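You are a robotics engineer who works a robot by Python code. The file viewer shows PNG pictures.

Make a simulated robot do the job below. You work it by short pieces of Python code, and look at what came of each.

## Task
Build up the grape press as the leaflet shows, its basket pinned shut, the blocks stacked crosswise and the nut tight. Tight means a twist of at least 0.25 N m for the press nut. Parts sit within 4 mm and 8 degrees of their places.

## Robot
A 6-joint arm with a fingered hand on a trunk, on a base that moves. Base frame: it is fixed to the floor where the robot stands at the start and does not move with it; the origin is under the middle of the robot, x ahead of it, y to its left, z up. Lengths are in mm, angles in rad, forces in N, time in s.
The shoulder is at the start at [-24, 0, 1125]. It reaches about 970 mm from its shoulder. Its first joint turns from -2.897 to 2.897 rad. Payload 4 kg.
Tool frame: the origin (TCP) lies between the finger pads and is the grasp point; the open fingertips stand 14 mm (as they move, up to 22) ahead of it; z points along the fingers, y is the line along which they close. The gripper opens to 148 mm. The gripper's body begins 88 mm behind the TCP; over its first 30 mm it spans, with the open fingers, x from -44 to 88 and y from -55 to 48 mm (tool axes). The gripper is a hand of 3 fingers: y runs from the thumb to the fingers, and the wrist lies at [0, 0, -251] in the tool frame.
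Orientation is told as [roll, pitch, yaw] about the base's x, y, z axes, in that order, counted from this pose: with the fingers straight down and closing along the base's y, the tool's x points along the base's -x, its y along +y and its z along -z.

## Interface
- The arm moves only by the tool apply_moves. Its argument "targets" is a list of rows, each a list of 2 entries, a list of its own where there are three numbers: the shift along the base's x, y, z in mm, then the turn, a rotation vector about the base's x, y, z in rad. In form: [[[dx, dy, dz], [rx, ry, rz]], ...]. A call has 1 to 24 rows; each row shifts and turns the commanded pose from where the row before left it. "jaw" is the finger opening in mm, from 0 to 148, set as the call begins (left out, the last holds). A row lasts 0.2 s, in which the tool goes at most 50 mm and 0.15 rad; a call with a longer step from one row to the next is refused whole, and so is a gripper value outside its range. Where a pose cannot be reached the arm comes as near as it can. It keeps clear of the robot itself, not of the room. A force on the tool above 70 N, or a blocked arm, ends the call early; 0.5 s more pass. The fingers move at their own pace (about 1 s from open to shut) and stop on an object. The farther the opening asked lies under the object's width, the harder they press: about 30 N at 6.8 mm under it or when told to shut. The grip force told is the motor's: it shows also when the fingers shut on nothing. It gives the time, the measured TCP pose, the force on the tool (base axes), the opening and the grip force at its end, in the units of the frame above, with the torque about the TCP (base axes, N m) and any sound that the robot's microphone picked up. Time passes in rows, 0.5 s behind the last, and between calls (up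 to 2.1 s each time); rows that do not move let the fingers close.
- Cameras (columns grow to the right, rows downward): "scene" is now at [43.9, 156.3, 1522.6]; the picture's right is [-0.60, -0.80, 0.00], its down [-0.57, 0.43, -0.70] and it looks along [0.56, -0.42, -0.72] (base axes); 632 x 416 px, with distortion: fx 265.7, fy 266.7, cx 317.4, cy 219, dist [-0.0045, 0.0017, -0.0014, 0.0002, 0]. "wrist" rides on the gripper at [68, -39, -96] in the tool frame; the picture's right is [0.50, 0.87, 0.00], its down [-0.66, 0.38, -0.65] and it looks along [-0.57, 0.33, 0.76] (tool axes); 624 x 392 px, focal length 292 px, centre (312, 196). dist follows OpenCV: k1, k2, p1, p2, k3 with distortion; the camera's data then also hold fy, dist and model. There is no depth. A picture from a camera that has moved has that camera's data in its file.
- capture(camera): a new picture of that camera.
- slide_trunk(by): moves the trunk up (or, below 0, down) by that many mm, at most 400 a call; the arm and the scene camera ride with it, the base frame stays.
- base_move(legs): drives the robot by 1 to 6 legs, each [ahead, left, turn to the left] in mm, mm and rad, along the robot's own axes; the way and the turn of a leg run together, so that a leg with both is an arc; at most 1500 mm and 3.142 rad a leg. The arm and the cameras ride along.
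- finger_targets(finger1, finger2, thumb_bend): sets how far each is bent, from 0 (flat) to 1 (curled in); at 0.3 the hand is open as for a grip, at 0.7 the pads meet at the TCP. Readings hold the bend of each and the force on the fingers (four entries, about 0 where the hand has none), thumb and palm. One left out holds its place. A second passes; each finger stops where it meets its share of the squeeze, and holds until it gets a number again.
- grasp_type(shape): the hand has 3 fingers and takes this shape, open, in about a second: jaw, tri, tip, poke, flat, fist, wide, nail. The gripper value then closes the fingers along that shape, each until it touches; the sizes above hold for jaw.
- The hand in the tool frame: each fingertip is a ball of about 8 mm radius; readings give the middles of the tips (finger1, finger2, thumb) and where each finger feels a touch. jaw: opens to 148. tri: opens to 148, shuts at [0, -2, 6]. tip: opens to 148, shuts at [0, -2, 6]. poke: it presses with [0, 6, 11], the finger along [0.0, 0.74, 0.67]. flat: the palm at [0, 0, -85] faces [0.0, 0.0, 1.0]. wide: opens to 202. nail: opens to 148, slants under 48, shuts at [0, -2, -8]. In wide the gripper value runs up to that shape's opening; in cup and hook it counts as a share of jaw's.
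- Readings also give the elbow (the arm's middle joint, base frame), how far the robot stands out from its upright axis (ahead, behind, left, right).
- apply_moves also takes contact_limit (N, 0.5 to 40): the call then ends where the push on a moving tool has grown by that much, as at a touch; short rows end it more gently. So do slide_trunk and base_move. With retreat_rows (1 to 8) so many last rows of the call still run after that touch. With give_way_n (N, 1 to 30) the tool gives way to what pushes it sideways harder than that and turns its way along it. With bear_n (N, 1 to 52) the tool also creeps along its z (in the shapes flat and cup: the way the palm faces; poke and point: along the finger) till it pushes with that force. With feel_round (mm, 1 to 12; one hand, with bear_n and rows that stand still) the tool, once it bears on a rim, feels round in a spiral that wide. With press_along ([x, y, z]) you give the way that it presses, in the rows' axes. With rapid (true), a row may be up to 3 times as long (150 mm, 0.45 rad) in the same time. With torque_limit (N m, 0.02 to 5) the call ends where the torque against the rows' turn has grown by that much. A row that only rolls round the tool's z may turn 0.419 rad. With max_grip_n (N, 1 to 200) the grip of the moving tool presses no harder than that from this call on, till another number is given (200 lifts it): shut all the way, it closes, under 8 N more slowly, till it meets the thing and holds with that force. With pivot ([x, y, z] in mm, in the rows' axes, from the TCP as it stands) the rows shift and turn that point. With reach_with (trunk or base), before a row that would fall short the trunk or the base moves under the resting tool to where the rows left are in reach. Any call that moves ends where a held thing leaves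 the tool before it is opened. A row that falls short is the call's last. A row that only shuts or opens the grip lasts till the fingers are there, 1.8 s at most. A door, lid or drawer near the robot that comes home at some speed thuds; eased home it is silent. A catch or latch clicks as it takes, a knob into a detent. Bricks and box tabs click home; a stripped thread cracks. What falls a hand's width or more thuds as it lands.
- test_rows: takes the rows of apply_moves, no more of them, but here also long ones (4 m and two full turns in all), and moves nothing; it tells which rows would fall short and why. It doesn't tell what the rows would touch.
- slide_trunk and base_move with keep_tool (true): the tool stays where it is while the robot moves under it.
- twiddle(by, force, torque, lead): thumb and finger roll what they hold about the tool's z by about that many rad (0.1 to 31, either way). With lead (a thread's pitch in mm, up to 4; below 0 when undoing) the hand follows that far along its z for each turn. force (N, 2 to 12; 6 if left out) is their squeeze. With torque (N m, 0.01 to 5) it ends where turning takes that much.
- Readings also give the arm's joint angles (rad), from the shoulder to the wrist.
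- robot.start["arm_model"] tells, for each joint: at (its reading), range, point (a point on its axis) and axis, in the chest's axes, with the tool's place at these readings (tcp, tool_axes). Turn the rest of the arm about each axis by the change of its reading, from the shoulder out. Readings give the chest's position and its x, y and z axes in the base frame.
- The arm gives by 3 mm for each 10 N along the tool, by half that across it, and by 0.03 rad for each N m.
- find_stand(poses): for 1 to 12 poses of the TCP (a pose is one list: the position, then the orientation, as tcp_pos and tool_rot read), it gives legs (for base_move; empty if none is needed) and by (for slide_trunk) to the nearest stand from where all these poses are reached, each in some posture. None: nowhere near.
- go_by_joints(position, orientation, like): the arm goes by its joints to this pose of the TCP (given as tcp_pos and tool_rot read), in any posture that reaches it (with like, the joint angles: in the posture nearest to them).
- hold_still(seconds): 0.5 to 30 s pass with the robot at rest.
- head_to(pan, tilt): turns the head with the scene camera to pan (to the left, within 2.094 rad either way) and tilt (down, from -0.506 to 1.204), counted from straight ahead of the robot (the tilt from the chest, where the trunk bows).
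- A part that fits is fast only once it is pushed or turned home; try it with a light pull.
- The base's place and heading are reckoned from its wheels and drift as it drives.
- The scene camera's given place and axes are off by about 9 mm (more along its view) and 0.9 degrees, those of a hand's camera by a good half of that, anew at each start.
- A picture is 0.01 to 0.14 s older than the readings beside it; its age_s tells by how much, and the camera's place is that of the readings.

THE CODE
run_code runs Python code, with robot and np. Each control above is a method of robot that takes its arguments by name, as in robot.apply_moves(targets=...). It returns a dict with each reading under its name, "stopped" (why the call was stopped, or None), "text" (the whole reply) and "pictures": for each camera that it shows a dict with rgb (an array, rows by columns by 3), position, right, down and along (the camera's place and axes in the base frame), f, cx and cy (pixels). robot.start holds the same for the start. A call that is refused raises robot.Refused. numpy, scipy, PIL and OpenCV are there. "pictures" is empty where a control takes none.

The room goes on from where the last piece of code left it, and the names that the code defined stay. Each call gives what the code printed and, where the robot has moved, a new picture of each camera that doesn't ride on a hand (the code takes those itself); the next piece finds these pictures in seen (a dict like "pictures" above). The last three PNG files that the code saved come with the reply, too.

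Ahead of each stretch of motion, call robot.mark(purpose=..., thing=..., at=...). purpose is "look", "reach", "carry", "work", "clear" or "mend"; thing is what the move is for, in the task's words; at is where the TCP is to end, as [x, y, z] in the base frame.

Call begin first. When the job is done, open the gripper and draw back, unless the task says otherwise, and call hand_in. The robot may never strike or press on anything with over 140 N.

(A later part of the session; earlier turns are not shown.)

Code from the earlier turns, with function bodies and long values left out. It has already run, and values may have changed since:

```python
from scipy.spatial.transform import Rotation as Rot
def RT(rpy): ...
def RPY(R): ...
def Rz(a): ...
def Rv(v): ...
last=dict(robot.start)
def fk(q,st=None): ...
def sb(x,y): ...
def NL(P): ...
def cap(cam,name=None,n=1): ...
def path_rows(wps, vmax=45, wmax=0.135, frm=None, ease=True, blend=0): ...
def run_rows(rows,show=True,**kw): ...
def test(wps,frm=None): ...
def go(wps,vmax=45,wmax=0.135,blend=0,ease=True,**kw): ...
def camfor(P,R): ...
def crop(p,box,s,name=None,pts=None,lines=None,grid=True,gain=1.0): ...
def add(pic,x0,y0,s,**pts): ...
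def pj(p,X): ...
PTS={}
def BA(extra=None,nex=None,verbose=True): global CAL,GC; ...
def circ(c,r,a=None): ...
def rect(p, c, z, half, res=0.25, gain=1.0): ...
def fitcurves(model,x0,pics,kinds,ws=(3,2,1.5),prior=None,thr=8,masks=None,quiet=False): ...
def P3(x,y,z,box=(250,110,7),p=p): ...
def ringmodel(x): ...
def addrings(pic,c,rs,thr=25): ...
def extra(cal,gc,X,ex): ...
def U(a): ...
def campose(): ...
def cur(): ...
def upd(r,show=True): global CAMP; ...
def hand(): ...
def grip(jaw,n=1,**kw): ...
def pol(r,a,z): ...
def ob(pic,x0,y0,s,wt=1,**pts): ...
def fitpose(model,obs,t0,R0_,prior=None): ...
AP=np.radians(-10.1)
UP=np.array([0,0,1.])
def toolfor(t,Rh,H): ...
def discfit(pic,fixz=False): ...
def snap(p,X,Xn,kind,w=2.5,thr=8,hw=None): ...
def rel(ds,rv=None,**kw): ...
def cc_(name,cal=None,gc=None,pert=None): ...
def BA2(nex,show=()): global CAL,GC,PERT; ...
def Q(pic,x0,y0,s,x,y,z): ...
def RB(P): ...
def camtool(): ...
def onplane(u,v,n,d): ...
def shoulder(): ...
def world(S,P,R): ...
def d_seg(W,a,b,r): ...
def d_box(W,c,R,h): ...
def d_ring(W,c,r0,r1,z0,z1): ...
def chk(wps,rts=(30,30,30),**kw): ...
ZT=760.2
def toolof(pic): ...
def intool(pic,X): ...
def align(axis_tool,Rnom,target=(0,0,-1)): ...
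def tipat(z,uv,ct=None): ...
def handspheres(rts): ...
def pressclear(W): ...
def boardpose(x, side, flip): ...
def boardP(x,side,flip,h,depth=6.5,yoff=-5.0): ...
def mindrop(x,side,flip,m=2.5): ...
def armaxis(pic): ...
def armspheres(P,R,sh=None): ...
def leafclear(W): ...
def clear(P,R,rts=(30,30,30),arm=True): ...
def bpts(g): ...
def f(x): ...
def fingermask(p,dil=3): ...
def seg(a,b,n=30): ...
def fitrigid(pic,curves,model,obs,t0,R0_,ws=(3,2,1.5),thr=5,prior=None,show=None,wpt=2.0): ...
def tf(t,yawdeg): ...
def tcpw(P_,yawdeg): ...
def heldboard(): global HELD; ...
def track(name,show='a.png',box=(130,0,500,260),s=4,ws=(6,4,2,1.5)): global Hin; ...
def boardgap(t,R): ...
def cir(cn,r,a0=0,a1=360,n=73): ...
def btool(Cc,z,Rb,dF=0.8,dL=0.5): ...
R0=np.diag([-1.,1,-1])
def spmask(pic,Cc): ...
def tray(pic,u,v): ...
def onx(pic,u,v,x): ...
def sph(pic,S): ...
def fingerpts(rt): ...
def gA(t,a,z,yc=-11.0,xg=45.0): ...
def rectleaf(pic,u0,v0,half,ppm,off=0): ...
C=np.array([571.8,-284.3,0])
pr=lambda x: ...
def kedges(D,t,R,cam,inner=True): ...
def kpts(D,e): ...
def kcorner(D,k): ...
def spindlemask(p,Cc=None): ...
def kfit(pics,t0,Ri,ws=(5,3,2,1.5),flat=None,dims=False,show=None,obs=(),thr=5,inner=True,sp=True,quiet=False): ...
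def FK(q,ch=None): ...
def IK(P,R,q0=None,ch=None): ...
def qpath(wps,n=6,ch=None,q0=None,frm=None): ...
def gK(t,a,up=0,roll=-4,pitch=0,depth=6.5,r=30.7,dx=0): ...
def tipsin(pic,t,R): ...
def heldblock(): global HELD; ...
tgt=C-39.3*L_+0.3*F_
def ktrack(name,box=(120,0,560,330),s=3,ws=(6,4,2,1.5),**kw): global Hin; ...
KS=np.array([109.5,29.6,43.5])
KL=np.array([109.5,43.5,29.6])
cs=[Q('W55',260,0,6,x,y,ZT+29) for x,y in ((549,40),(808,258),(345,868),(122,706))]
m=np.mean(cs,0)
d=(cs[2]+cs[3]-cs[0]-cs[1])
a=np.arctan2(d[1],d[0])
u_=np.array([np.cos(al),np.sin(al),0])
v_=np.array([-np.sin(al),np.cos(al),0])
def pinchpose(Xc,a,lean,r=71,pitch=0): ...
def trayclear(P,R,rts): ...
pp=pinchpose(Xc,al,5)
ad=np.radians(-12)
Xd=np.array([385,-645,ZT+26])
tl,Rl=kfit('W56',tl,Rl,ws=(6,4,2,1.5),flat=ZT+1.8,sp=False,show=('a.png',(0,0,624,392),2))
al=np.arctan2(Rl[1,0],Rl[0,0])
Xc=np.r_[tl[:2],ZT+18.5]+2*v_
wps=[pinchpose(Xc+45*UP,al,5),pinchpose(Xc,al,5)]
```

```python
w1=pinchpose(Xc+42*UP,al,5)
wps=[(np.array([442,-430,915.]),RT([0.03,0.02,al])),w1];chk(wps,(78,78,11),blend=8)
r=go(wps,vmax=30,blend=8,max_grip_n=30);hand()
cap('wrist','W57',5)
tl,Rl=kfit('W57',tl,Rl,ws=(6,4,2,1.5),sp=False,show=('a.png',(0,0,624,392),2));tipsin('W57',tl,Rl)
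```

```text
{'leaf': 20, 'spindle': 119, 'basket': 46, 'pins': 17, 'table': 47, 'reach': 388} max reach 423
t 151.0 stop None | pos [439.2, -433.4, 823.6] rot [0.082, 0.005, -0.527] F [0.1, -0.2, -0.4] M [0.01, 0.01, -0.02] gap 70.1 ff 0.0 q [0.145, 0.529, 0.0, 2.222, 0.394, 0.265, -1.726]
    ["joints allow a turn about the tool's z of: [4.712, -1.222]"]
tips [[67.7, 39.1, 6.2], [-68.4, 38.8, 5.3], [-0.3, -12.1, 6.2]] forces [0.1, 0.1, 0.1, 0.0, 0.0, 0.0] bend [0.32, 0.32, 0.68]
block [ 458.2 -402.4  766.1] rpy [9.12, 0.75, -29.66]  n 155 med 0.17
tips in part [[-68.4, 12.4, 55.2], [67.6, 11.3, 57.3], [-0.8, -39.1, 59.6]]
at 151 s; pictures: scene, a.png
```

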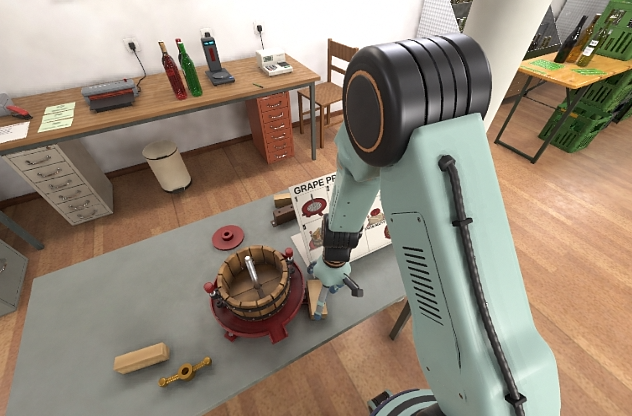

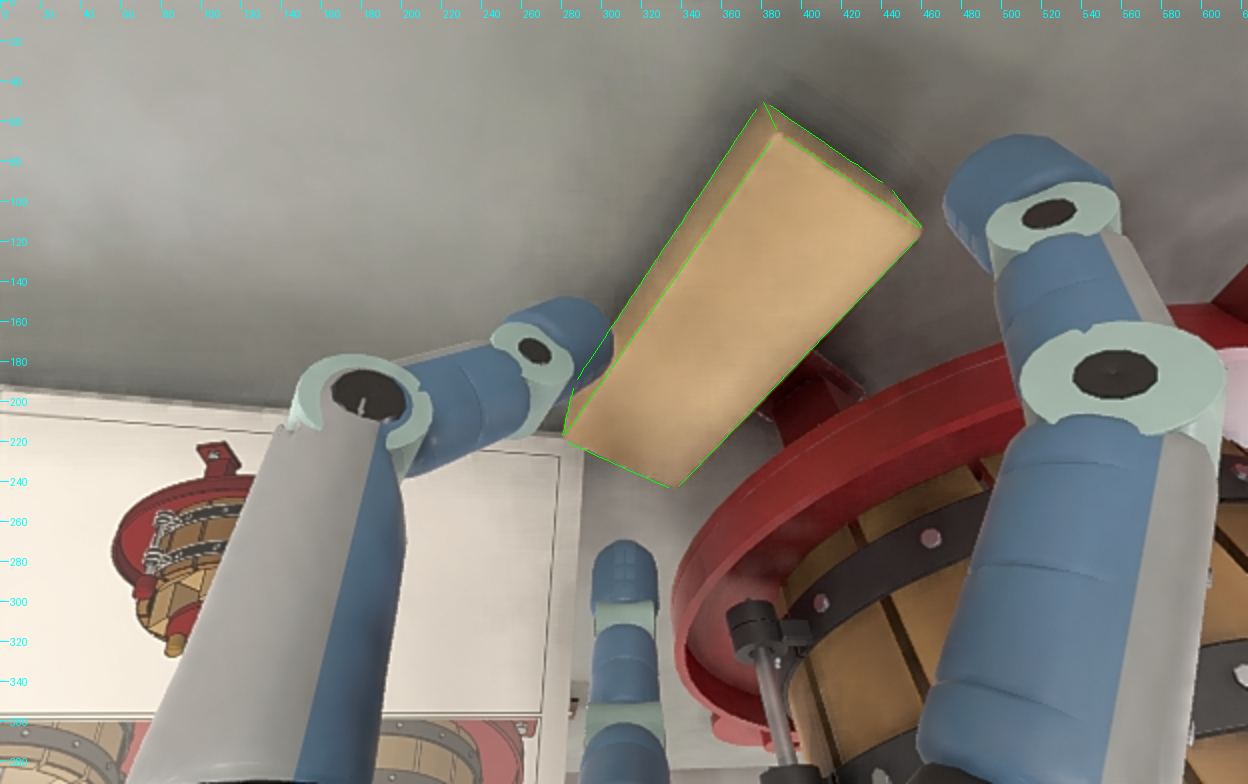

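```python
al=np.radians(-29.7);Xc=tl+Rl@np.array([0,1.0,14.8]);Xc[2]=779.8
w=pinchpose(Xc,al,10);print(w[0],clear(*w,(78,78,12)))
r=go([w],vmax=10,contact_limit=3);hand()
cap('wrist','W58',5)
tl,Rl=kfit('W58',tl,Rl,ws=(4,2,1.5),sp=False,show=('a.png',(0,0,624,392),2));tipsin('W58',tl,Rl)
```

```text
[ 439.8 -435.   779.5] {'leaf': np.float64(5.1421855028846775), 'spindle': np.float64(144.53394991984788), 'basket': np.float64(59.00027423683606), 'pins': np.float64(70.00713861897164), 'table': np.float64(2.3517115608207178), 'reach': np.float64(392.63547401934915)}
t 153.4 stop None | pos [440.2, -435.9, 777.9] rot [0.174, -0.005, -0.52] F [-0.6, 0.6, -0.3] M [-0.04, 0.03, 0.0] gap 70.1 ff 0.0 q [0.201, 0.663, 0.0, 2.206, 1.077, 0.225, -2.471]
    ["joints allow a turn about the tool's z of: [5.411, -0.524]"]
tips [[67.7, 39.1, 6.2], [-68.4, 38.8, 5.3], [-0.3, -12.1, 6.2]] forces [0.1, 0.0, 0.0, 0.0, 0.1, 0.0] bend [0.32, 0.32, 0.68]
block [ 458.5 -401.1  763.5] rpy [9.58, 0.16, -29.97]  n 150 med 0.10
tips in part [[-66.8, 3.6, 13.9], [69.3, 3.9, 15.7], [1.5, -47.3, 13.9]]
at 153 s; pictures: scene, a.png
```

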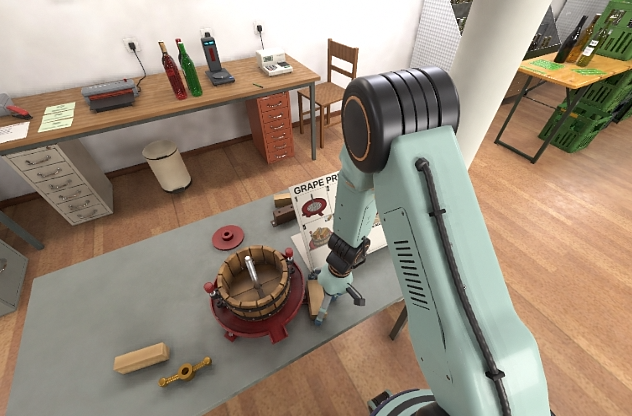

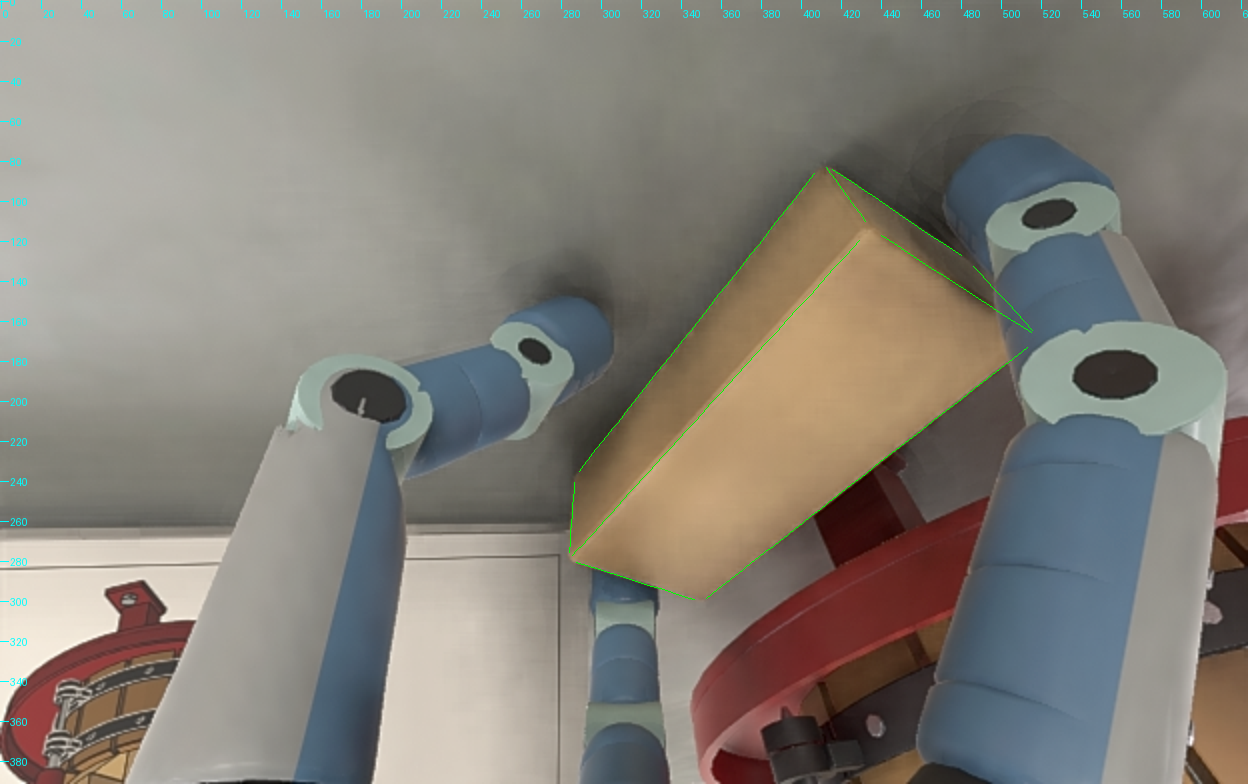

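```python
r=upd(robot.finger_targets(finger1=0.47,finger2=0.47));hand()
cap('wrist','W59',5)
tl,Rl=kfit('W59',tl,Rl,ws=(6,4,2,1.5),sp=False);tipsin('W59',tl,Rl);P,R=toolof('W59');Hin=(R.T@(tl-P),R.T@Rl)
f=last['finger forces']
if min(f[0],f[1])>3:
    r=rel([-3*v_+3*UP,-5*v_-3*u_+5*UP,-3*v_-2*u_+4*UP,[0,0,0]]);hand()
    t_,R_=ktrack('W60',box=(0,0,624,392),s=2,sp=False)
```

```text
t 154.4 stop None | pos [440.2, -435.7, 778.1] rot [0.174, -0.005, -0.52] F [0.4, 0.0, -0.5] M [0.04, 0.04, -0.04] gap 58.8 ff 7.7 q [0.201, 0.663, 0.0, 2.206, 1.075, 0.225, -2.47]
    ['mean force: [0.15, 0.06, 0.29]', 'touch: [[55.4, 31.5, 7.2], [-54.5, 30.6, 7.5], -]']
tips [[60.5, 30.4, 7.0], [-61.2, 31.1, 7.5], [-0.3, -12.1, 6.2]] forces [7.6, 7.6, 0.0, 0.0, 0.0, 0.0] bend [0.38, 0.37, 0.68]
block [ 476.1 -394.6  750.9] rpy [16.94, -7.26, -40.82]  n 67 med 0.14
tips in part [[-62.5, -23.3, 41.9], [55.8, -4.7, 20.5], [3.8, -56.0, 36.1]]
t 155.4 stop None | pos [429.8, -441.1, 789.2] rot [0.174, -0.005, -0.52] F [-0.7, -0.2, -1.0] M [-0.02, 0.01, -0.02] gap 58.8 ff 8.4 q [0.225, 0.623, 0.0, 2.239, 1.037, 0.234, -2.456]
    ['touch: [[54.6, 30.6, 7.0], [-54.5, 30.6, 6.7], -]', "joints allow a turn about the tool's z of: [5.411, -0.524]"]
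tips [[60.5, 30.4, 7.0], [-61.2, 31.1, 7.5], [-0.3, -12.1, 6.2]] forces [7.7, 7.9, 0.0, 0.1, 0.0, 0.0] bend [0.38, 0.37, 0.68]
block [ 462.4 -404.9  766.8] rpy [16.25, -3.91, -35.42]  n 87 med 0.16
in hand [-8.1 42.2 31.8] change [ 3.  -4.6 -3.8] [-0.   4.4 -4.7]
tips in part [[-65.2, -14.2, 31.8], [55.6, -4.3, 20.6], [-1.1, -51.6, 31.6]]
at 155 s; pictures: scene, a.png
```

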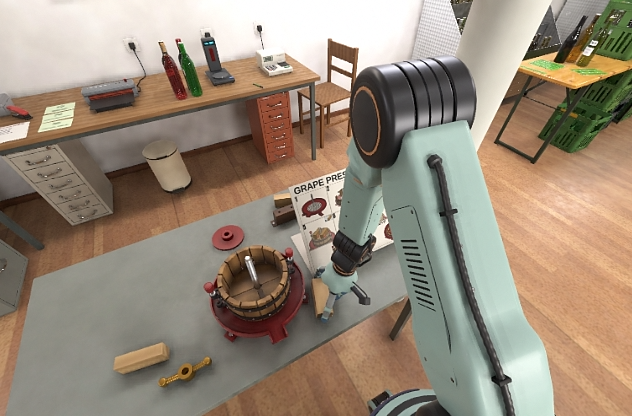

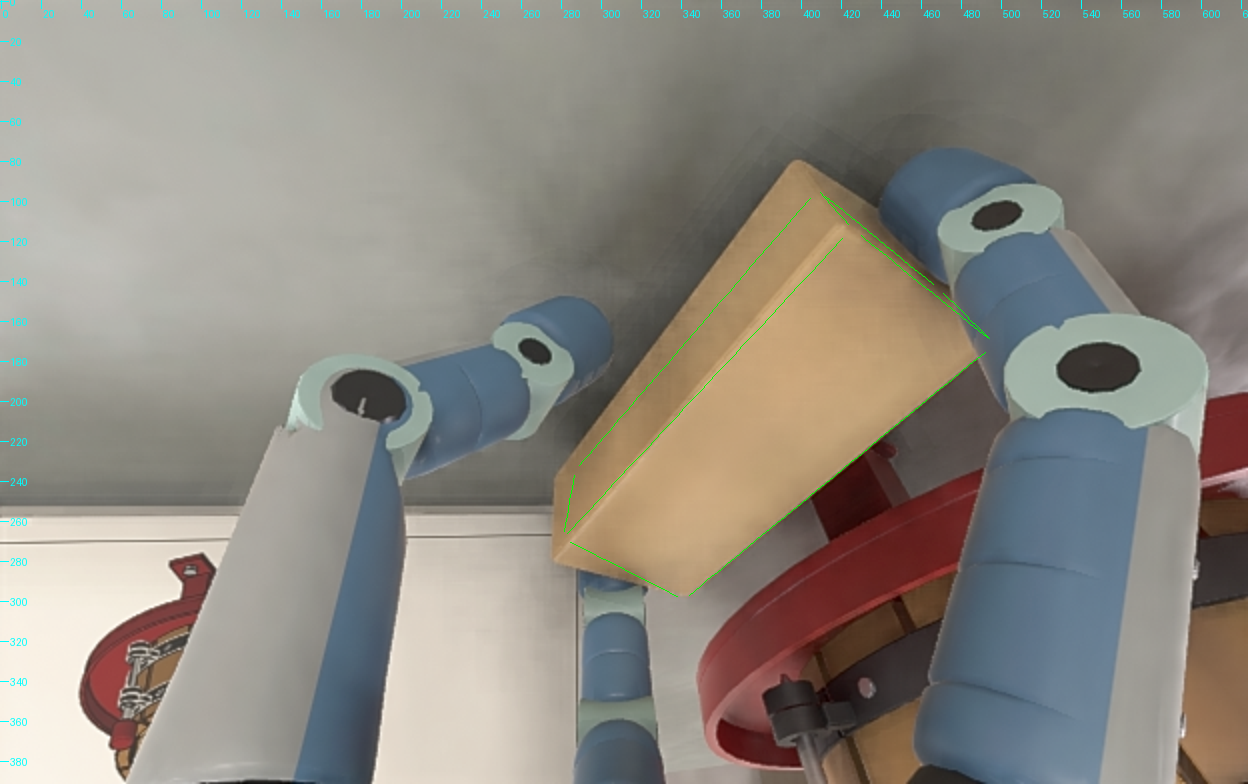

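```python
t58,R58=kfit('W58',np.array([458.5,-401.1,763.5]),Rot.from_euler('xyz',np.radians([9.58,0.16,-29.97])).as_matrix(),ws=(2,1.5),sp=False)
P,R=toolof('W58');HR=R.T@R58;H0=(np.array([-0.3,30.0,7.5])-HR@[0,0,14.8],HR)
for nm in ('W59','W60'):
    P,R=toolof(nm);t_,R_=kfit(nm,P+R@H0[0],R@H0[1],ws=(5,4,3,2,1.5),sp=False,show=('a.png',(240,40,540,320),3));tipsin(nm,t_,R_)
Hin=(R.T@(t_-P),R.T@R_)
```

```text
block [ 458.5 -401.1  763.5] rpy [9.56, 0.13, -30.0]  n 149 med 0.11
block [ 457.  -406.3  763. ] rpy [8.43, -0.14, -30.14]  n 133 med 0.09
tips in part [[-60.8, 0.0, 13.3], [60.9, 1.5, 12.8], [0.3, -42.1, 12.8]]
block [ 448.4 -413.9  775.7] rpy [6.88, -0.19, -29.97]  n 138 med 0.10
tips in part [[-60.9, 0.4, 13.4], [60.8, 1.4, 13.1], [-0.0, -41.9, 12.0]]
at 155 s; pictures: a.png
```

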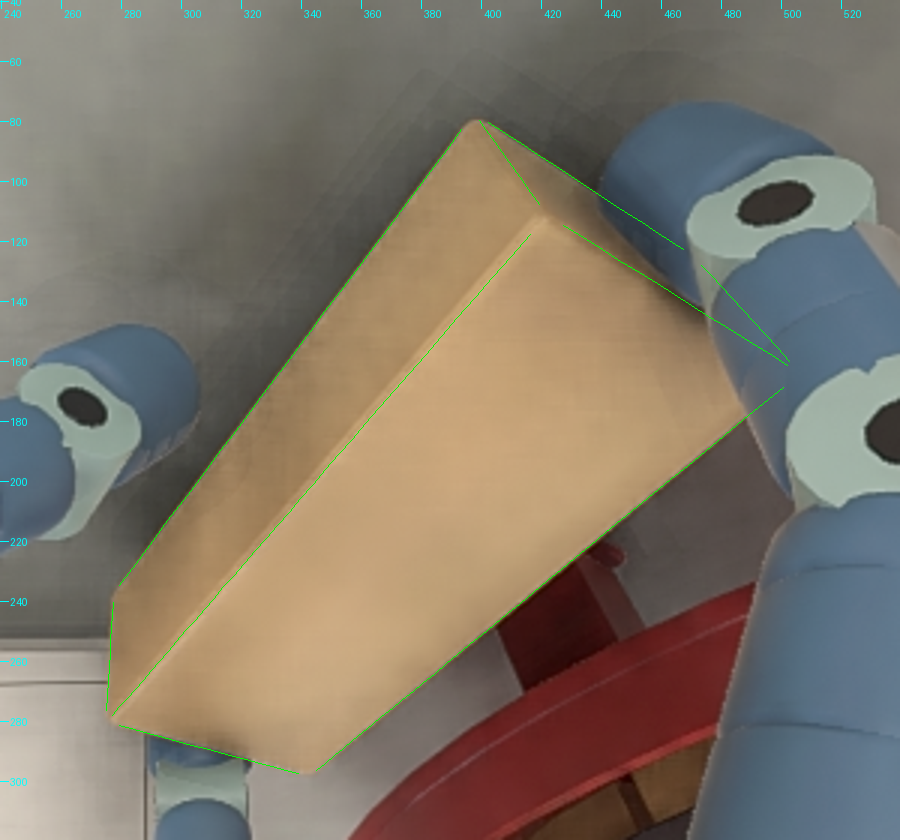

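```python
def pinchpose(Xc,a,lean,pitch=0):
    R=Rz(a)@Rot.from_euler('xy',np.radians([lean,pitch])).as_matrix()@R0;return (np.array(Xc,float)-R@np.array([-0.3,30.0,6]),R)
kl=np.array([[x,y,z] for x in np.linspace(-49,49,11) for y in (-16,0,16) for z in (6,23.6)]);HELD=np.c_[kl@Hin[1].T+Hin[0],np.full(len(kl),7)]
Xd=np.array([381,-668,ZT+32]);ad=np.radians(-12)
wps=[pinchpose([432,-445,806],al,6,5),pinchpose([412,-520,810],np.radians(-24),-12,6),pinchpose([390,-620,806],np.radians(-15),-50,2),pinchpose(Xd,ad,-76)]
qpath(wps);chk(wps,(68,68,12),blend=10);print(trayclear(*wps[-1],(68,68,12)),trayclear(*pinchpose(Xd-10*UP,ad,-76),(68,68,12)));print(test(wps))
W=np.vstack([world(handspheres((68,68,12)),*pinchpose(Xd-10*UP,ad,-76))]);print((W[:,2]-W[:,3]).min()-ZT)
```

```text
[ 417. -471.  809.] [0.28, 0.59, 0.0, 2.18, 0.43, 0.36, -1.9] 0.0
[ 401. -546.  822.] [0.26, 0.59, 0.0, 2.1, -0.41, 0.46, -1.2] 0.0
[ 387. -634.  833.] [0.13, 0.76, 0.0, 2.13, -1.46, 0.86, -0.21] 0.0
[ 380. -669.  823.] [0.09, 1.05, 0.0, 2.01, -1.62, 1.32, 0.06] 0.0
{'leaf': 22, 'spindle': 131, 'basket': 47, 'pins': 52, 'table': 8, 'reach': 391} max reach 450
26.398842231198685 20.00426408832938
every row is in reach
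9.118817094895917
at 155 s; pictures: scene
```

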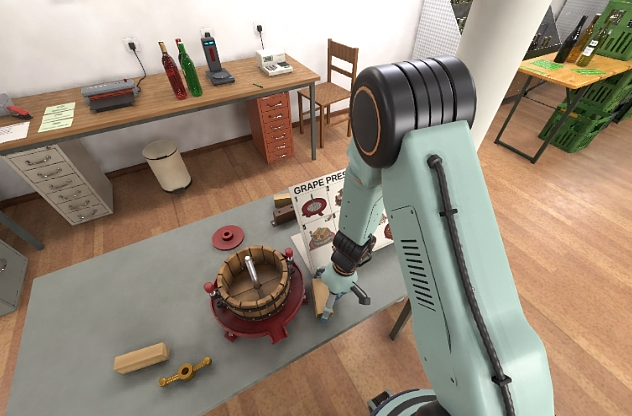

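```python
robot.mark(purpose='mend',thing='fallen block',at=[float(x) for x in pinchpose(Xd-9*UP,ad,-76)[0]])
r=go(wps,vmax=22,wmax=0.11,blend=10);hand()
t_,R_=ktrack('W61',box=(0,0,624,392),s=2,sp=False,ws=(8,6,4,2,1.5))
W=np.array([kcorner(KL,a+b+c) for a in 'pm' for b in 'pm' for c in 'tb'])@R_.T+t_;print(W.round(1))
```

```text
t 159.4 stop None | pos [379.5, -669.9, 821.8] rot [-1.323, 0.001, -0.211] F [-1.1, -0.6, -0.9] M [0.01, 0.02, 0.01] gap 58.5 ff 7.6 q [0.087, 1.056, 0.0, 2.012, -1.621, 1.314, 0.059]
    ['touch: [[55.5, 31.0, 7.0], [-55.2, 30.8, 6.9], -]', "joints allow a turn about the tool's z of: [2.793, -2.967]"]
tips [[60.5, 30.4, 7.0], [-61.2, 31.1, 7.5], [-0.3, -12.1, 6.2]] forces [7.7, 7.7, 0.0, 0.0, 0.0, 0.1] bend [0.38, 0.37, 0.68]
block [ 376.5 -681.6  787.6] rpy [-79.75, 0.4, -12.38]  n 142 med 0.12
in hand [-0.1 29.5 20.6] change [0.3 0.4 0.1] [ 0.9  0.2 -0.3]
tips in part [[-60.7, 0.2, 13.3], [61.0, 0.5, 13.5], [-0.1, -42.5, 11.5]]
[[ 436.9 -661.1  771. ]
 [ 430.6 -689.6  765.8]
 [ 435.5 -668.8  813.8]
 [ 429.3 -697.2  808.6]
 [ 330.  -637.7  771.8]
 [ 323.7 -666.1  766.5]
 [ 328.6 -645.3  814.6]
 [ 322.3 -673.7  809.3]]
at 159 s; pictures: scene, a.png
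```

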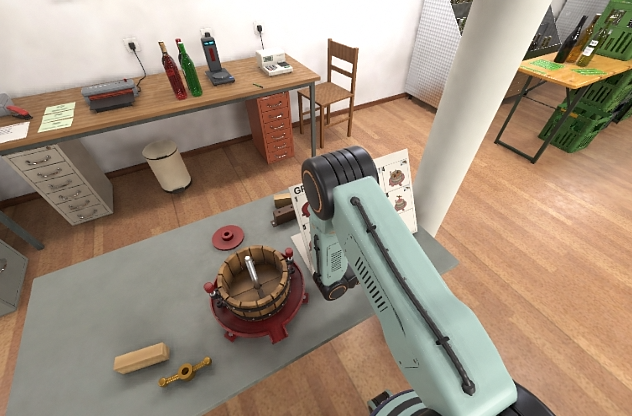

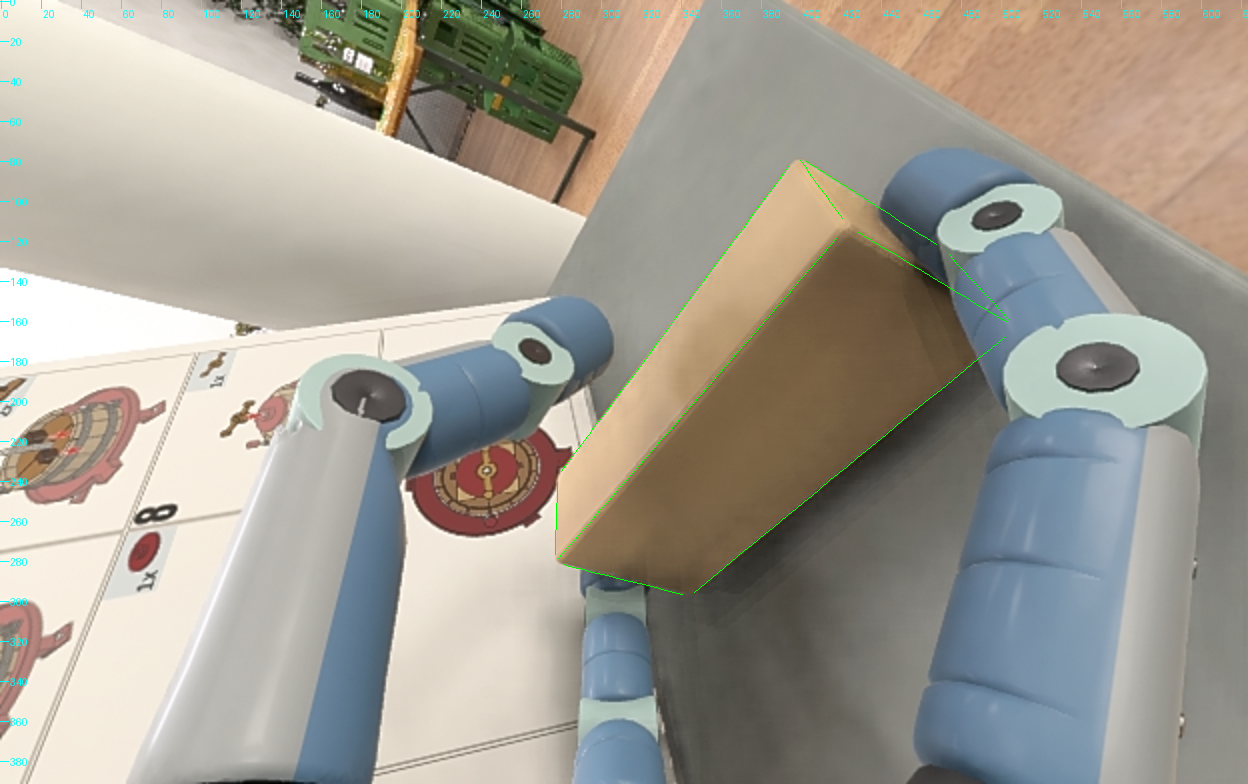

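```python
vd=np.array([-np.sin(ad),np.cos(ad),0])
r=rel([-3*UP,-3*UP,-1.3*UP+1.8*vd,-1.2*UP+1.8*vd],contact_limit=3.5);hand()
t_,R_=ktrack('W62',box=(0,0,624,392),s=2,sp=False,ws=(8,6,4,2,1.5))
r=upd(robot.finger_targets(finger1=0.31,finger2=0.31));hand()
cap('wrist','W63',5);KD=KS
cen=t_+R_@[0,0,14.8]
tb2,Rb2=kfit('W63',np.r_[cen[:2],ZT],Rz(ad),ws=(10,8,6,4,2,1.5),sp=False,show=('b.png',(0,0,624,392),2))
```

```text
t 160.5 stop None | pos [379.9, -665.1, 812.8] rot [-1.323, 0.002, -0.211] F [1.0, 0.0, 0.7] M [0.0, -0.05, 0.02] gap 58.2 ff 7.9 q [0.077, 1.079, 0.0, 1.997, -1.613, 1.316, 0.068]
    ['touch: [[54.9, 30.5, 7.0], [-55.1, 31.0, 6.4], -]', "joints allow a turn about the tool's z of: [2.793, -2.967]"]
tips [[59.7, 29.4, 7.1], [-61.2, 31.1, 7.5], [-0.3, -12.1, 6.2]] forces [7.8, 7.8, 0.0, 0.1, 0.0, 0.0] bend [0.38, 0.38, 0.68]
block [ 379.3 -678.9  782.3] rpy [-89.43, -0.37, -11.61]  n 111 med 0.11
in hand [-0.4 26.7 20.8] change [-0.3 -2.8  0.2] [ 9.6 -0.8  0.5]
tips in part [[-60.0, -1.0, 14.4], [60.9, 1.6, 13.5], [0.2, -41.1, 5.1]]
t 161.8 stop None | pos [379.9, -665.1, 812.5] rot [-1.323, 0.003, -0.21] F [-0.2, 1.4, 0.0] M [0.01, 0.0, 0.03] gap 72.3 ff 0.1 q [0.077, 1.079, 0.0, 1.997, -1.613, 1.314, 0.066]
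    ['mean force: [0.09, 0.13, 0.6]']
tips [[71.4, 39.1, 5.8], [-71.7, 39.2, 6.0], [-0.3, -12.1, 6.2]] forces [0.1, 0.0, 0.1, 0.0, 0.1, 0.0] bend [0.3, 0.3, 0.68]
block [ 381.9 -666.   760.7] rpy [1.88, -0.16, -11.72]  n 136 med 0.26
at 162 s; pictures: scene, a.png, b.png
```

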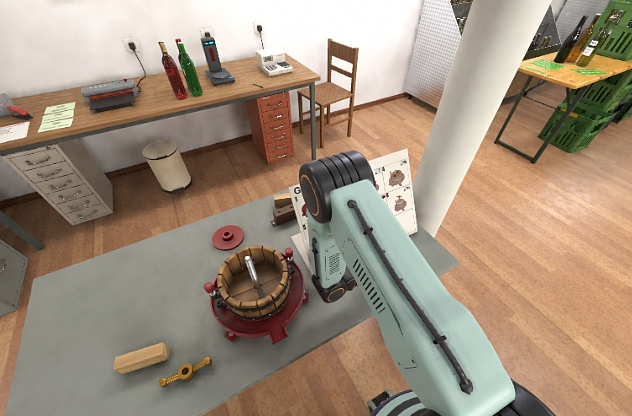

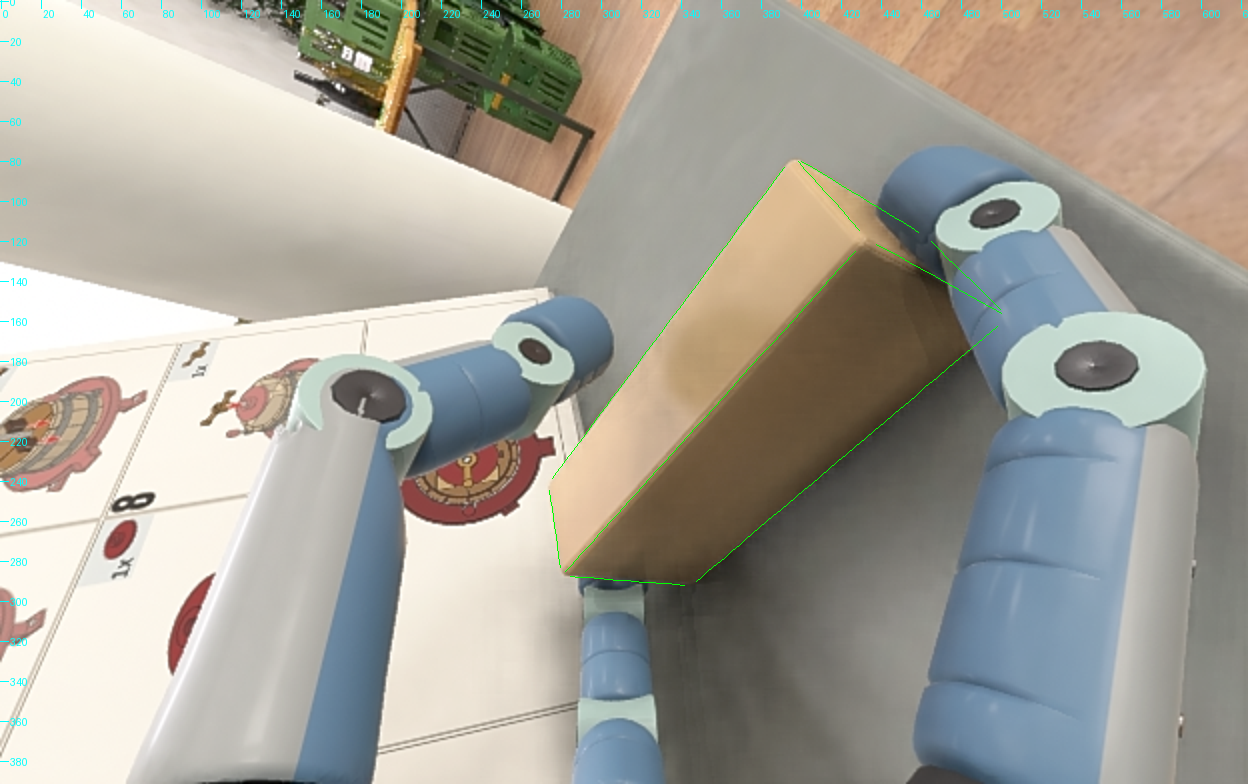

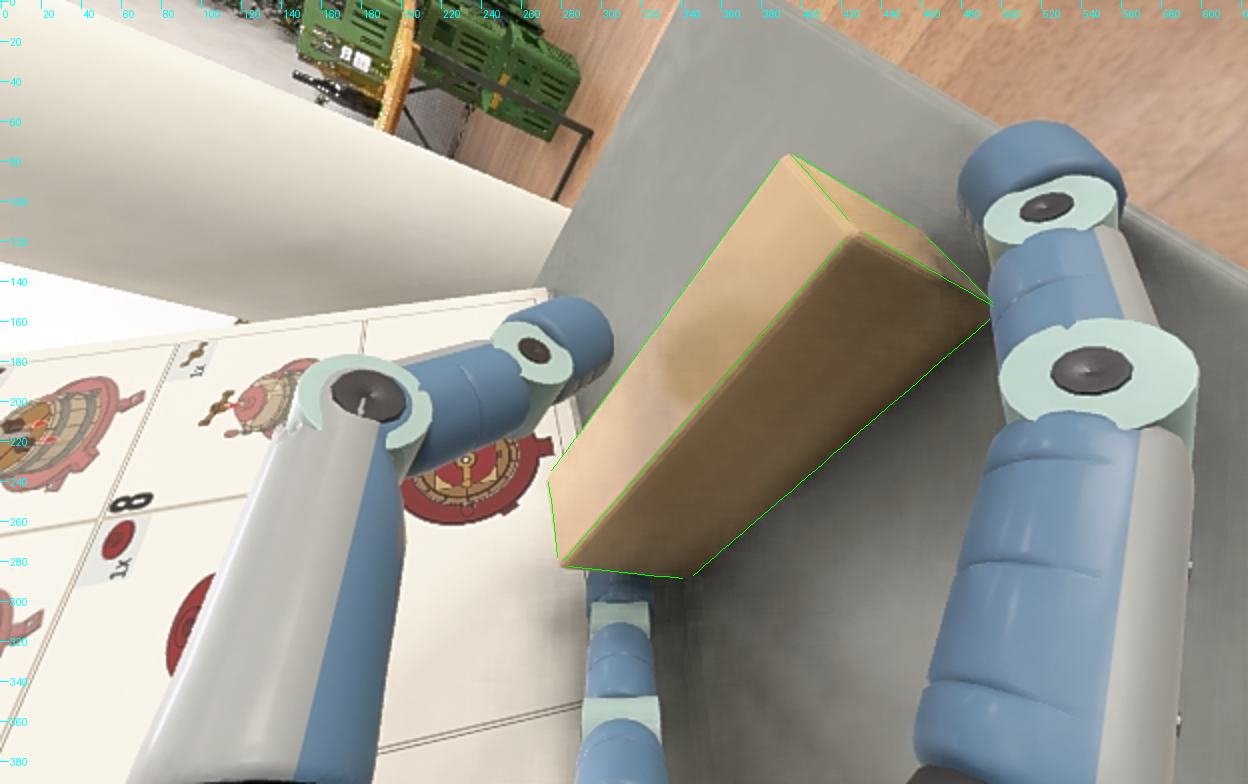

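```python
HELD=None;ab2=np.radians(-11.7);tb2[2]=ZT
P,R=cur()
w1=(P+[0,-2,50],Rv(np.array([np.cos(ad),np.sin(ad),0])*0.25)@R)
g=lambda up:gK(tb2,ab2,up,roll=-4,pitch=0,depth=12,r=31.7)
w2=(g(48)[0]+[0,-6,6],RT([-0.55,0,ab2]))
def kclear(wps,rts,t,Rk,frm=None,**kw):
    P,R=frm or cur();m=[]
    for d,rv in path_rows(wps,5,0.03,ease=False,frm=frm,**kw):
        P=P+d;R=Rv(rv)@R;m.append(d_box(world(handspheres(rts),P,R),t+KS[2]/2*UP,Rk,KS/2).min())
    return np.round(min(m),1)
print(kclear([w1],(82,82,12),tb2,Rz(ab2)),kclear([w2,g(30),g(0)],(43,43,43),tb2,Rz(ab2),frm=w1,blend=8));chk([w1,w2,g(30)],(82,82,43));qpath([w1,w2,g(30),g(0)])
robot.mark(purpose='mend',thing='fallen block',at=[float(x) for x in g(0)[0]])
r=go([w1],vmax=25)
r=go([w2,g(30),g(0)],vmax=20,blend=8,jaw=70,max_grip_n=22);hand()
cap('wrist','W64',5)
tb2,Rb2=kfit('W64',tb2,Rz(ab2),ws=(8,5,3,2,1.5),flat=ZT,show=('a.png',(120,0,520,330),3),sp=False);tipsin('W64',tb2,Rb2);print(intool('W64',tb2+31.5*UP))
```

```text
3.4 6.5
{'leaf': 11, 'spindle': 133, 'basket': 48, 'pins': 55, 'table': 12, 'reach': 399} max reach 446
[ 382. -667.  863.] [0.14, 0.78, 0.0, 2.16, -1.62, 1.05, -0.08] 0.0
[ 384. -663.  850.] [0.36, 0.58, 0.0, 2.17, -1.4, 0.48, -0.54] 0.0
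[ 384. -657.  826.] [0.59, 0.61, 0.0, 2.03, 0.04, 0.36, -2.15] 0.0
[ 384. -657.  796.] [0.58, 0.69, 0.0, 2.01, 0.04, 0.3, -2.15] 0.0
t 163.3 stop None | pos [379.6, -667.3, 863.2] rot [-1.077, 0.0, -0.209] F [-1.0, 1.0, 0.1] M [0.0, -0.01, 0.0] gap 71.3 ff 0.0 q [0.141, 0.782, 0.0, 2.161, -1.625, 1.052, -0.077]
    ["joints allow a turn about the tool's z of: [2.967, -2.793]"]
t 166.1 stop None | pos [384.0, -657.2, 797.0] rot [-0.063, -0.004, -0.208] F [0.4, 0.2, -0.5] M [0.0, 0.01, 0.0] gap 70.6 ff 0.1 q [0.586, 0.682, 0.0, 2.012, 0.065, 0.302, -2.166]
    ["joints allow a turn about the tool's z of: [5.061, -0.873]"]
tips [[38.2, 22.4, 6.1], [-36.6, 20.7, 5.8], [0.0, -42.8, 6.3]] forces [0.0, 0.1, 0.0, 0.0, 0.0, 0.0] bend [0.51, 0.51, 0.51]
block [ 380.8 -665.9  760.8] rpy [-0.0, 0.0, -12.08]  n 157 med 0.13
tips in part [[-36.8, 31.6, 29.7], [38.0, 30.1, 30.2], [1.6, -33.4, 33.7]]
[ 1.5 -9.3  6.4]
at 166 s; pictures: scene, a.png
```

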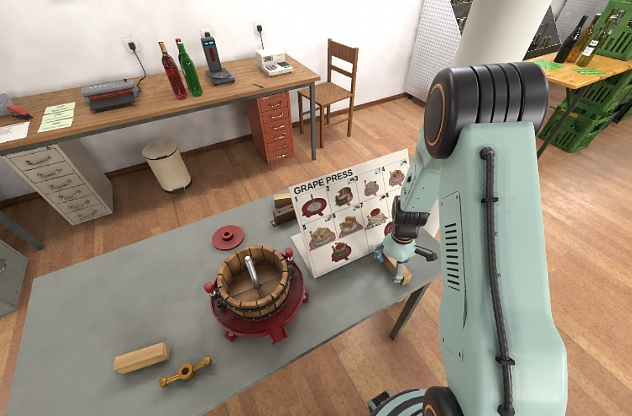

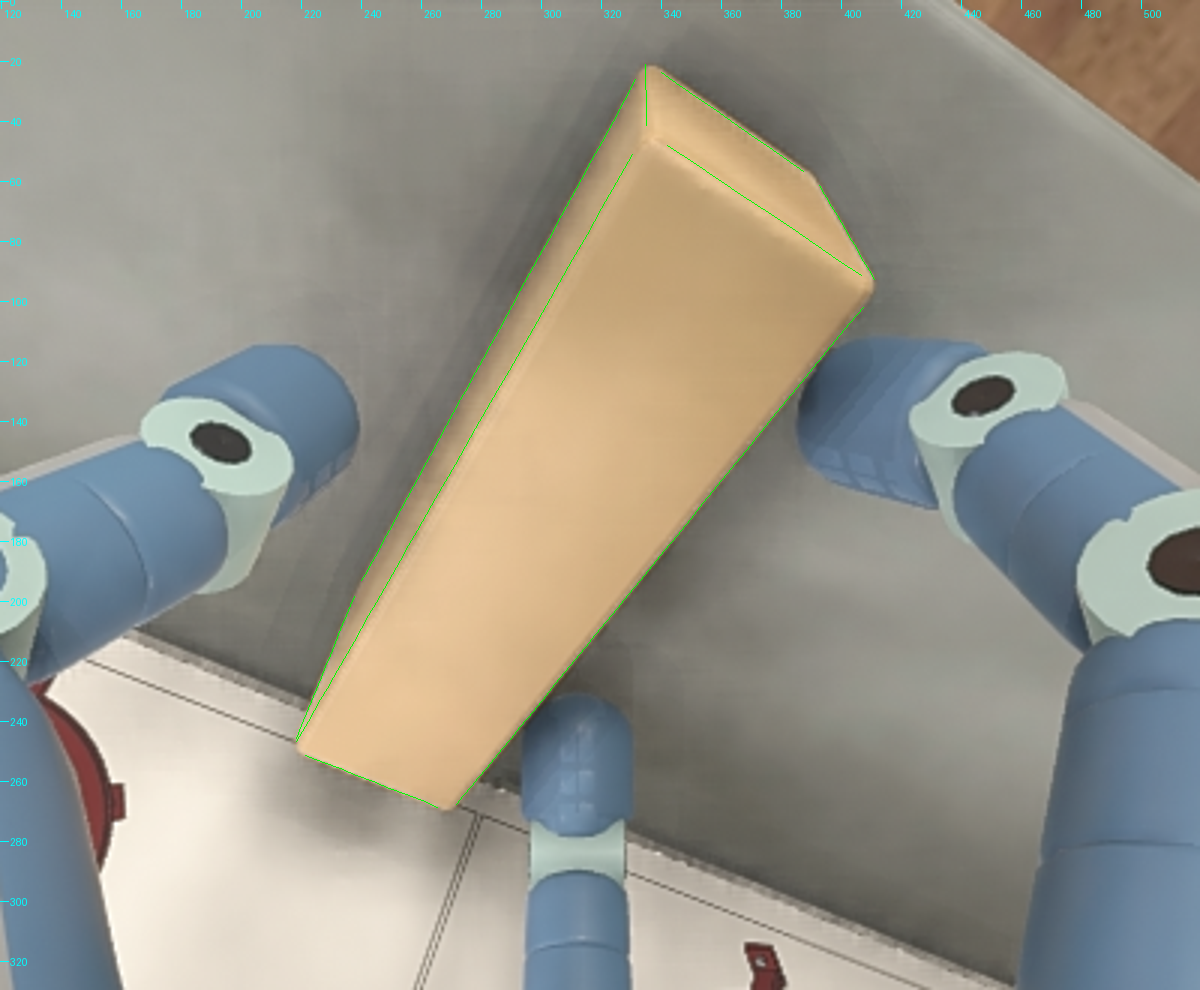

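```python
r=upd(robot.finger_targets(finger1=0.64,finger2=0.64,thumb_bend=0.76));hand()
cap('wrist','W65',5)
tb2,Rb2=kfit('W65',tb2,Rb2,ws=(8,5,3,2,1.5),sp=False);tipsin('W65',tb2,Rb2);P,R=toolof('W65');Hin=(R.T@(tb2-P),R.T@Rb2)
if last['finger forces'][4]>5:
    robot.mark(purpose='carry',thing='first block',at=[float(x) for x in toolfor(tgt+860*UP,Rz(AP),Hin)[0]])
    r=rel([4*UP,6*UP,3*UP,0*UP,0*UP,0*UP]);hand()
    t_,R_=ktrack('W66',sp=False)
```

```text
t 167.4 stop None | pos [384.3, -656.3, 798.3] rot [-0.066, 0.0, -0.207] F [0.8, -0.6, 3.6] M [-0.08, -0.03, 0.0] gap 31.1 ff 13.9 q [0.586, 0.682, 0.0, 2.007, 0.052, 0.311, -2.154]
    ['mean force: [-0.19, -0.39, 0.99]', 'touch: [[22.0, 12.0, 7.8], [-20.5, 12.0, 9.3], [0.4, -18.3, 8.9]]']
tips [[21.5, 16.7, 8.4], [-20.9, 17.1, 8.0], [0.1, -23.5, 9.9]] forces [5.9, 6.7, 0.0, 0.0, 13.8, 0.0] bend [0.59, 0.59, 0.65]
block [ 382.7 -661.   760.1] rpy [2.79, -0.6, -11.31]  n 85 med 0.30
tips in part [[-19.4, 21.8, 28.0], [23.1, 21.8, 27.9], [1.7, -18.5, 30.9]]
t 168.7 stop None | pos [383.3, -657.2, 811.4] rot [-0.064, 0.003, -0.208] F [0.2, -0.1, -1.5] M [0.01, 0.0, -0.05] gap 31.5 ff 12.3 q [0.588, 0.651, 0.0, 2.014, 0.056, 0.337, -2.157]
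    ['mean force: [-0.17, 0.18, -0.83]', 'touch: [[22.1, 12.3, 8.6], [-20.6, 12.5, 9.4], [0.3, -18.6, 8.4]]', "joints allow a turn about the tool's z of: [5.061, -0.873]"]
tips [[21.5, 16.7, 8.4], [-20.9, 17.1, 8.0], [0.1, -23.5, 9.9]] forces [6.2, 6.5, 0.1, 0.0, 12.7, 0.1] bend [0.58, 0.59, 0.66]
block [ 381.7 -658.8  772.6] rpy [1.42, 0.05, -11.74]  n 117 med 0.23
in hand [ 1.5 -1.1 38.9] change [-0.1  0.5  0.4] [1.6 0.5 0.4]
tips in part [[-19.8, 20.5, 28.9], [22.6, 20.8, 29.1], [1.4, -19.8, 30.8]]
at 169 s; pictures: scene, a.png
```

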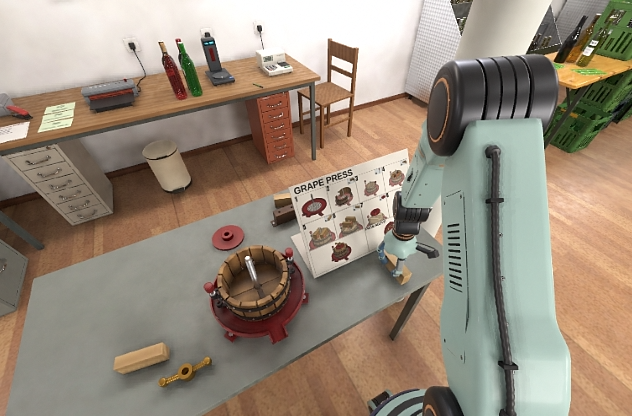

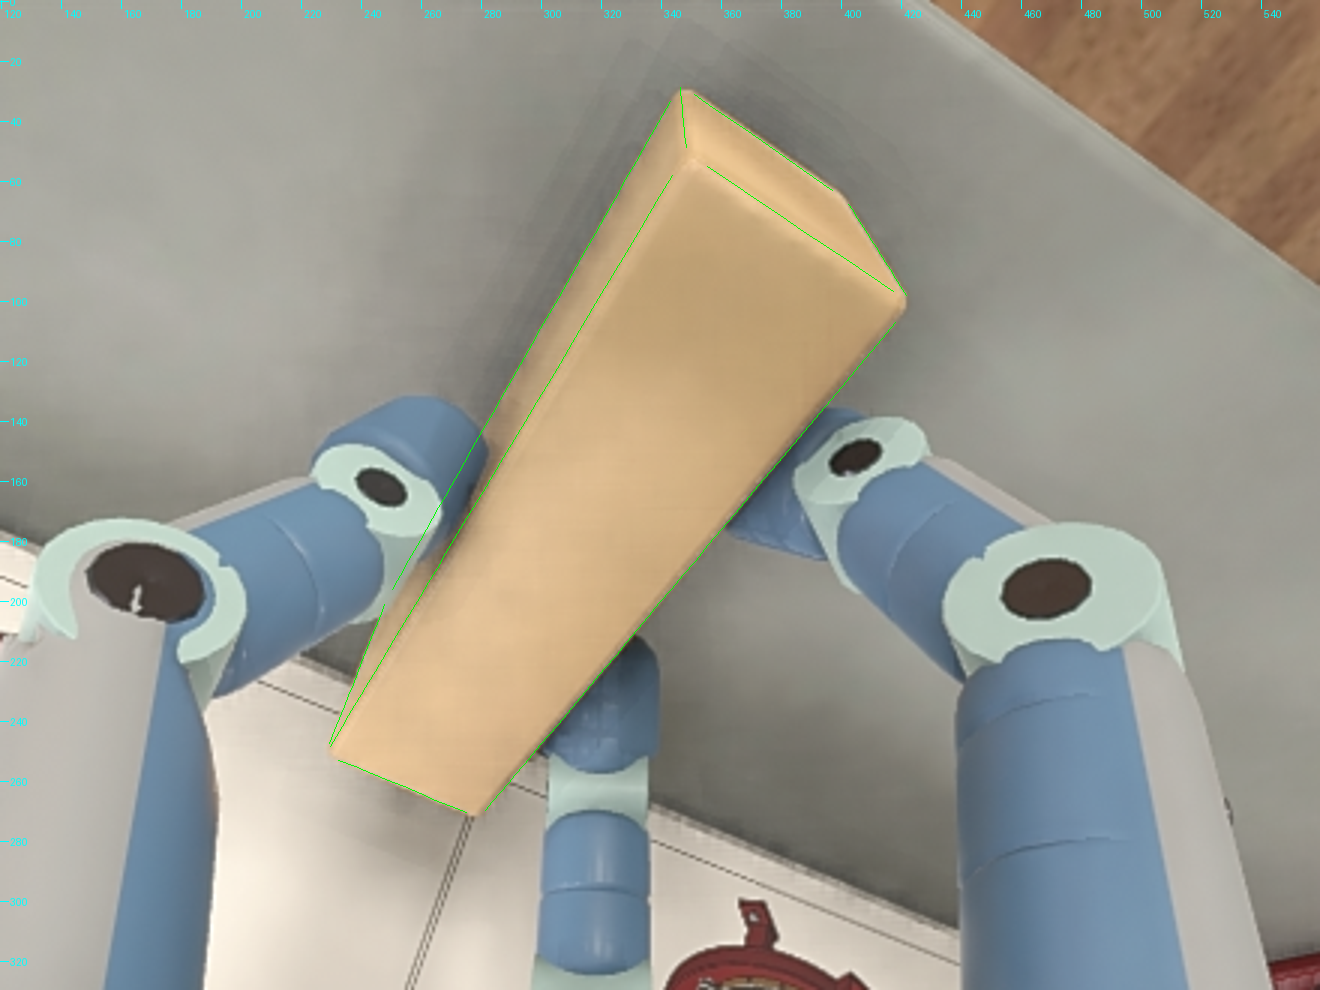

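```python
upd(robot.hold_still(seconds=2));hand()
t_,R_=ktrack('W67',sp=False)
HELD=None;tp=np.array(last['fingertips']);rts=(27,27,23.5)
for rol in (0,-2,-4):
  for op in (0,4):
    Rb=Rz(AP)@Rv(np.array([np.radians(rol),0,0]));b=None
    for z in np.arange(880,845,-0.5):
        P,R=toolfor(tgt+(z+21.75)*UP-Rb@[0,0,21.75],Rb,Hin);c=clear(P,R,(27+op,27+op,23.5+op),arm=False)
        if c['spindle']<1.5 or c['basket']<0.5: break
        b=(float(z),round(float(P[2]),1),round(float(c['spindle']),1),round(float(c['basket']),1),np.degrees(RPY(R)).round(1))
    print(rol,op,b)
```

```text
t 170.7 stop None | pos [383.3, -657.2, 811.3] rot [-0.064, 0.003, -0.208] F [0.3, 0.6, -0.2] M [-0.02, -0.01, 0.01] gap 31.5 ff 12.7 q [0.588, 0.651, 0.0, 2.014, 0.056, 0.337, -2.157]
    ['mean force: [0.1, 0.13, -0.73]', 'touch: [[21.9, 11.9, 9.3], [-21.3, 11.8, 9.8], [-0.1, -17.6, 9.0]]']
tips [[21.5, 16.7, 8.4], [-20.9, 17.1, 8.0], [0.1, -23.5, 9.9]] forces [6.1, 6.6, 0.0, 0.0, 12.7, 0.1] bend [0.58, 0.59, 0.66]
block [ 381.7 -658.9  772.6] rpy [1.48, 0.16, -11.75]  n 115 med 0.26
in hand [ 1.6 -1.1 38.8] change [ 0.  -0.  -0.1] [-0.1  0.1  0. ]
tips in part [[-19.9, 20.5, 28.8], [22.5, 20.8, 29.1], [1.4, -19.7, 30.8]]
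0 0 (851.5, 890.1, 1.6, 1.5, array([ -5.1,   0.1, -10.3]))
0 4 (855.0, 893.6, 5.0, 0.6, array([ -5.1,   0.1, -10.3]))
-2 0 (852.0, 890.4, 1.8, 3.3, array([ -7.1,   0. , -10.3]))
-2 4 (852.0, 890.4, 1.8, 0.8, array([ -7.1,   0. , -10.3]))
-4 0 (853.5, 891.7, 1.6, 5.7, array([ -9.1,   0. , -10.3]))
-4 4 (853.5, 891.7, 1.6, 2.7, array([ -9.1,   0. , -10.3]))
at 171 s; pictures: scene, a.png
```

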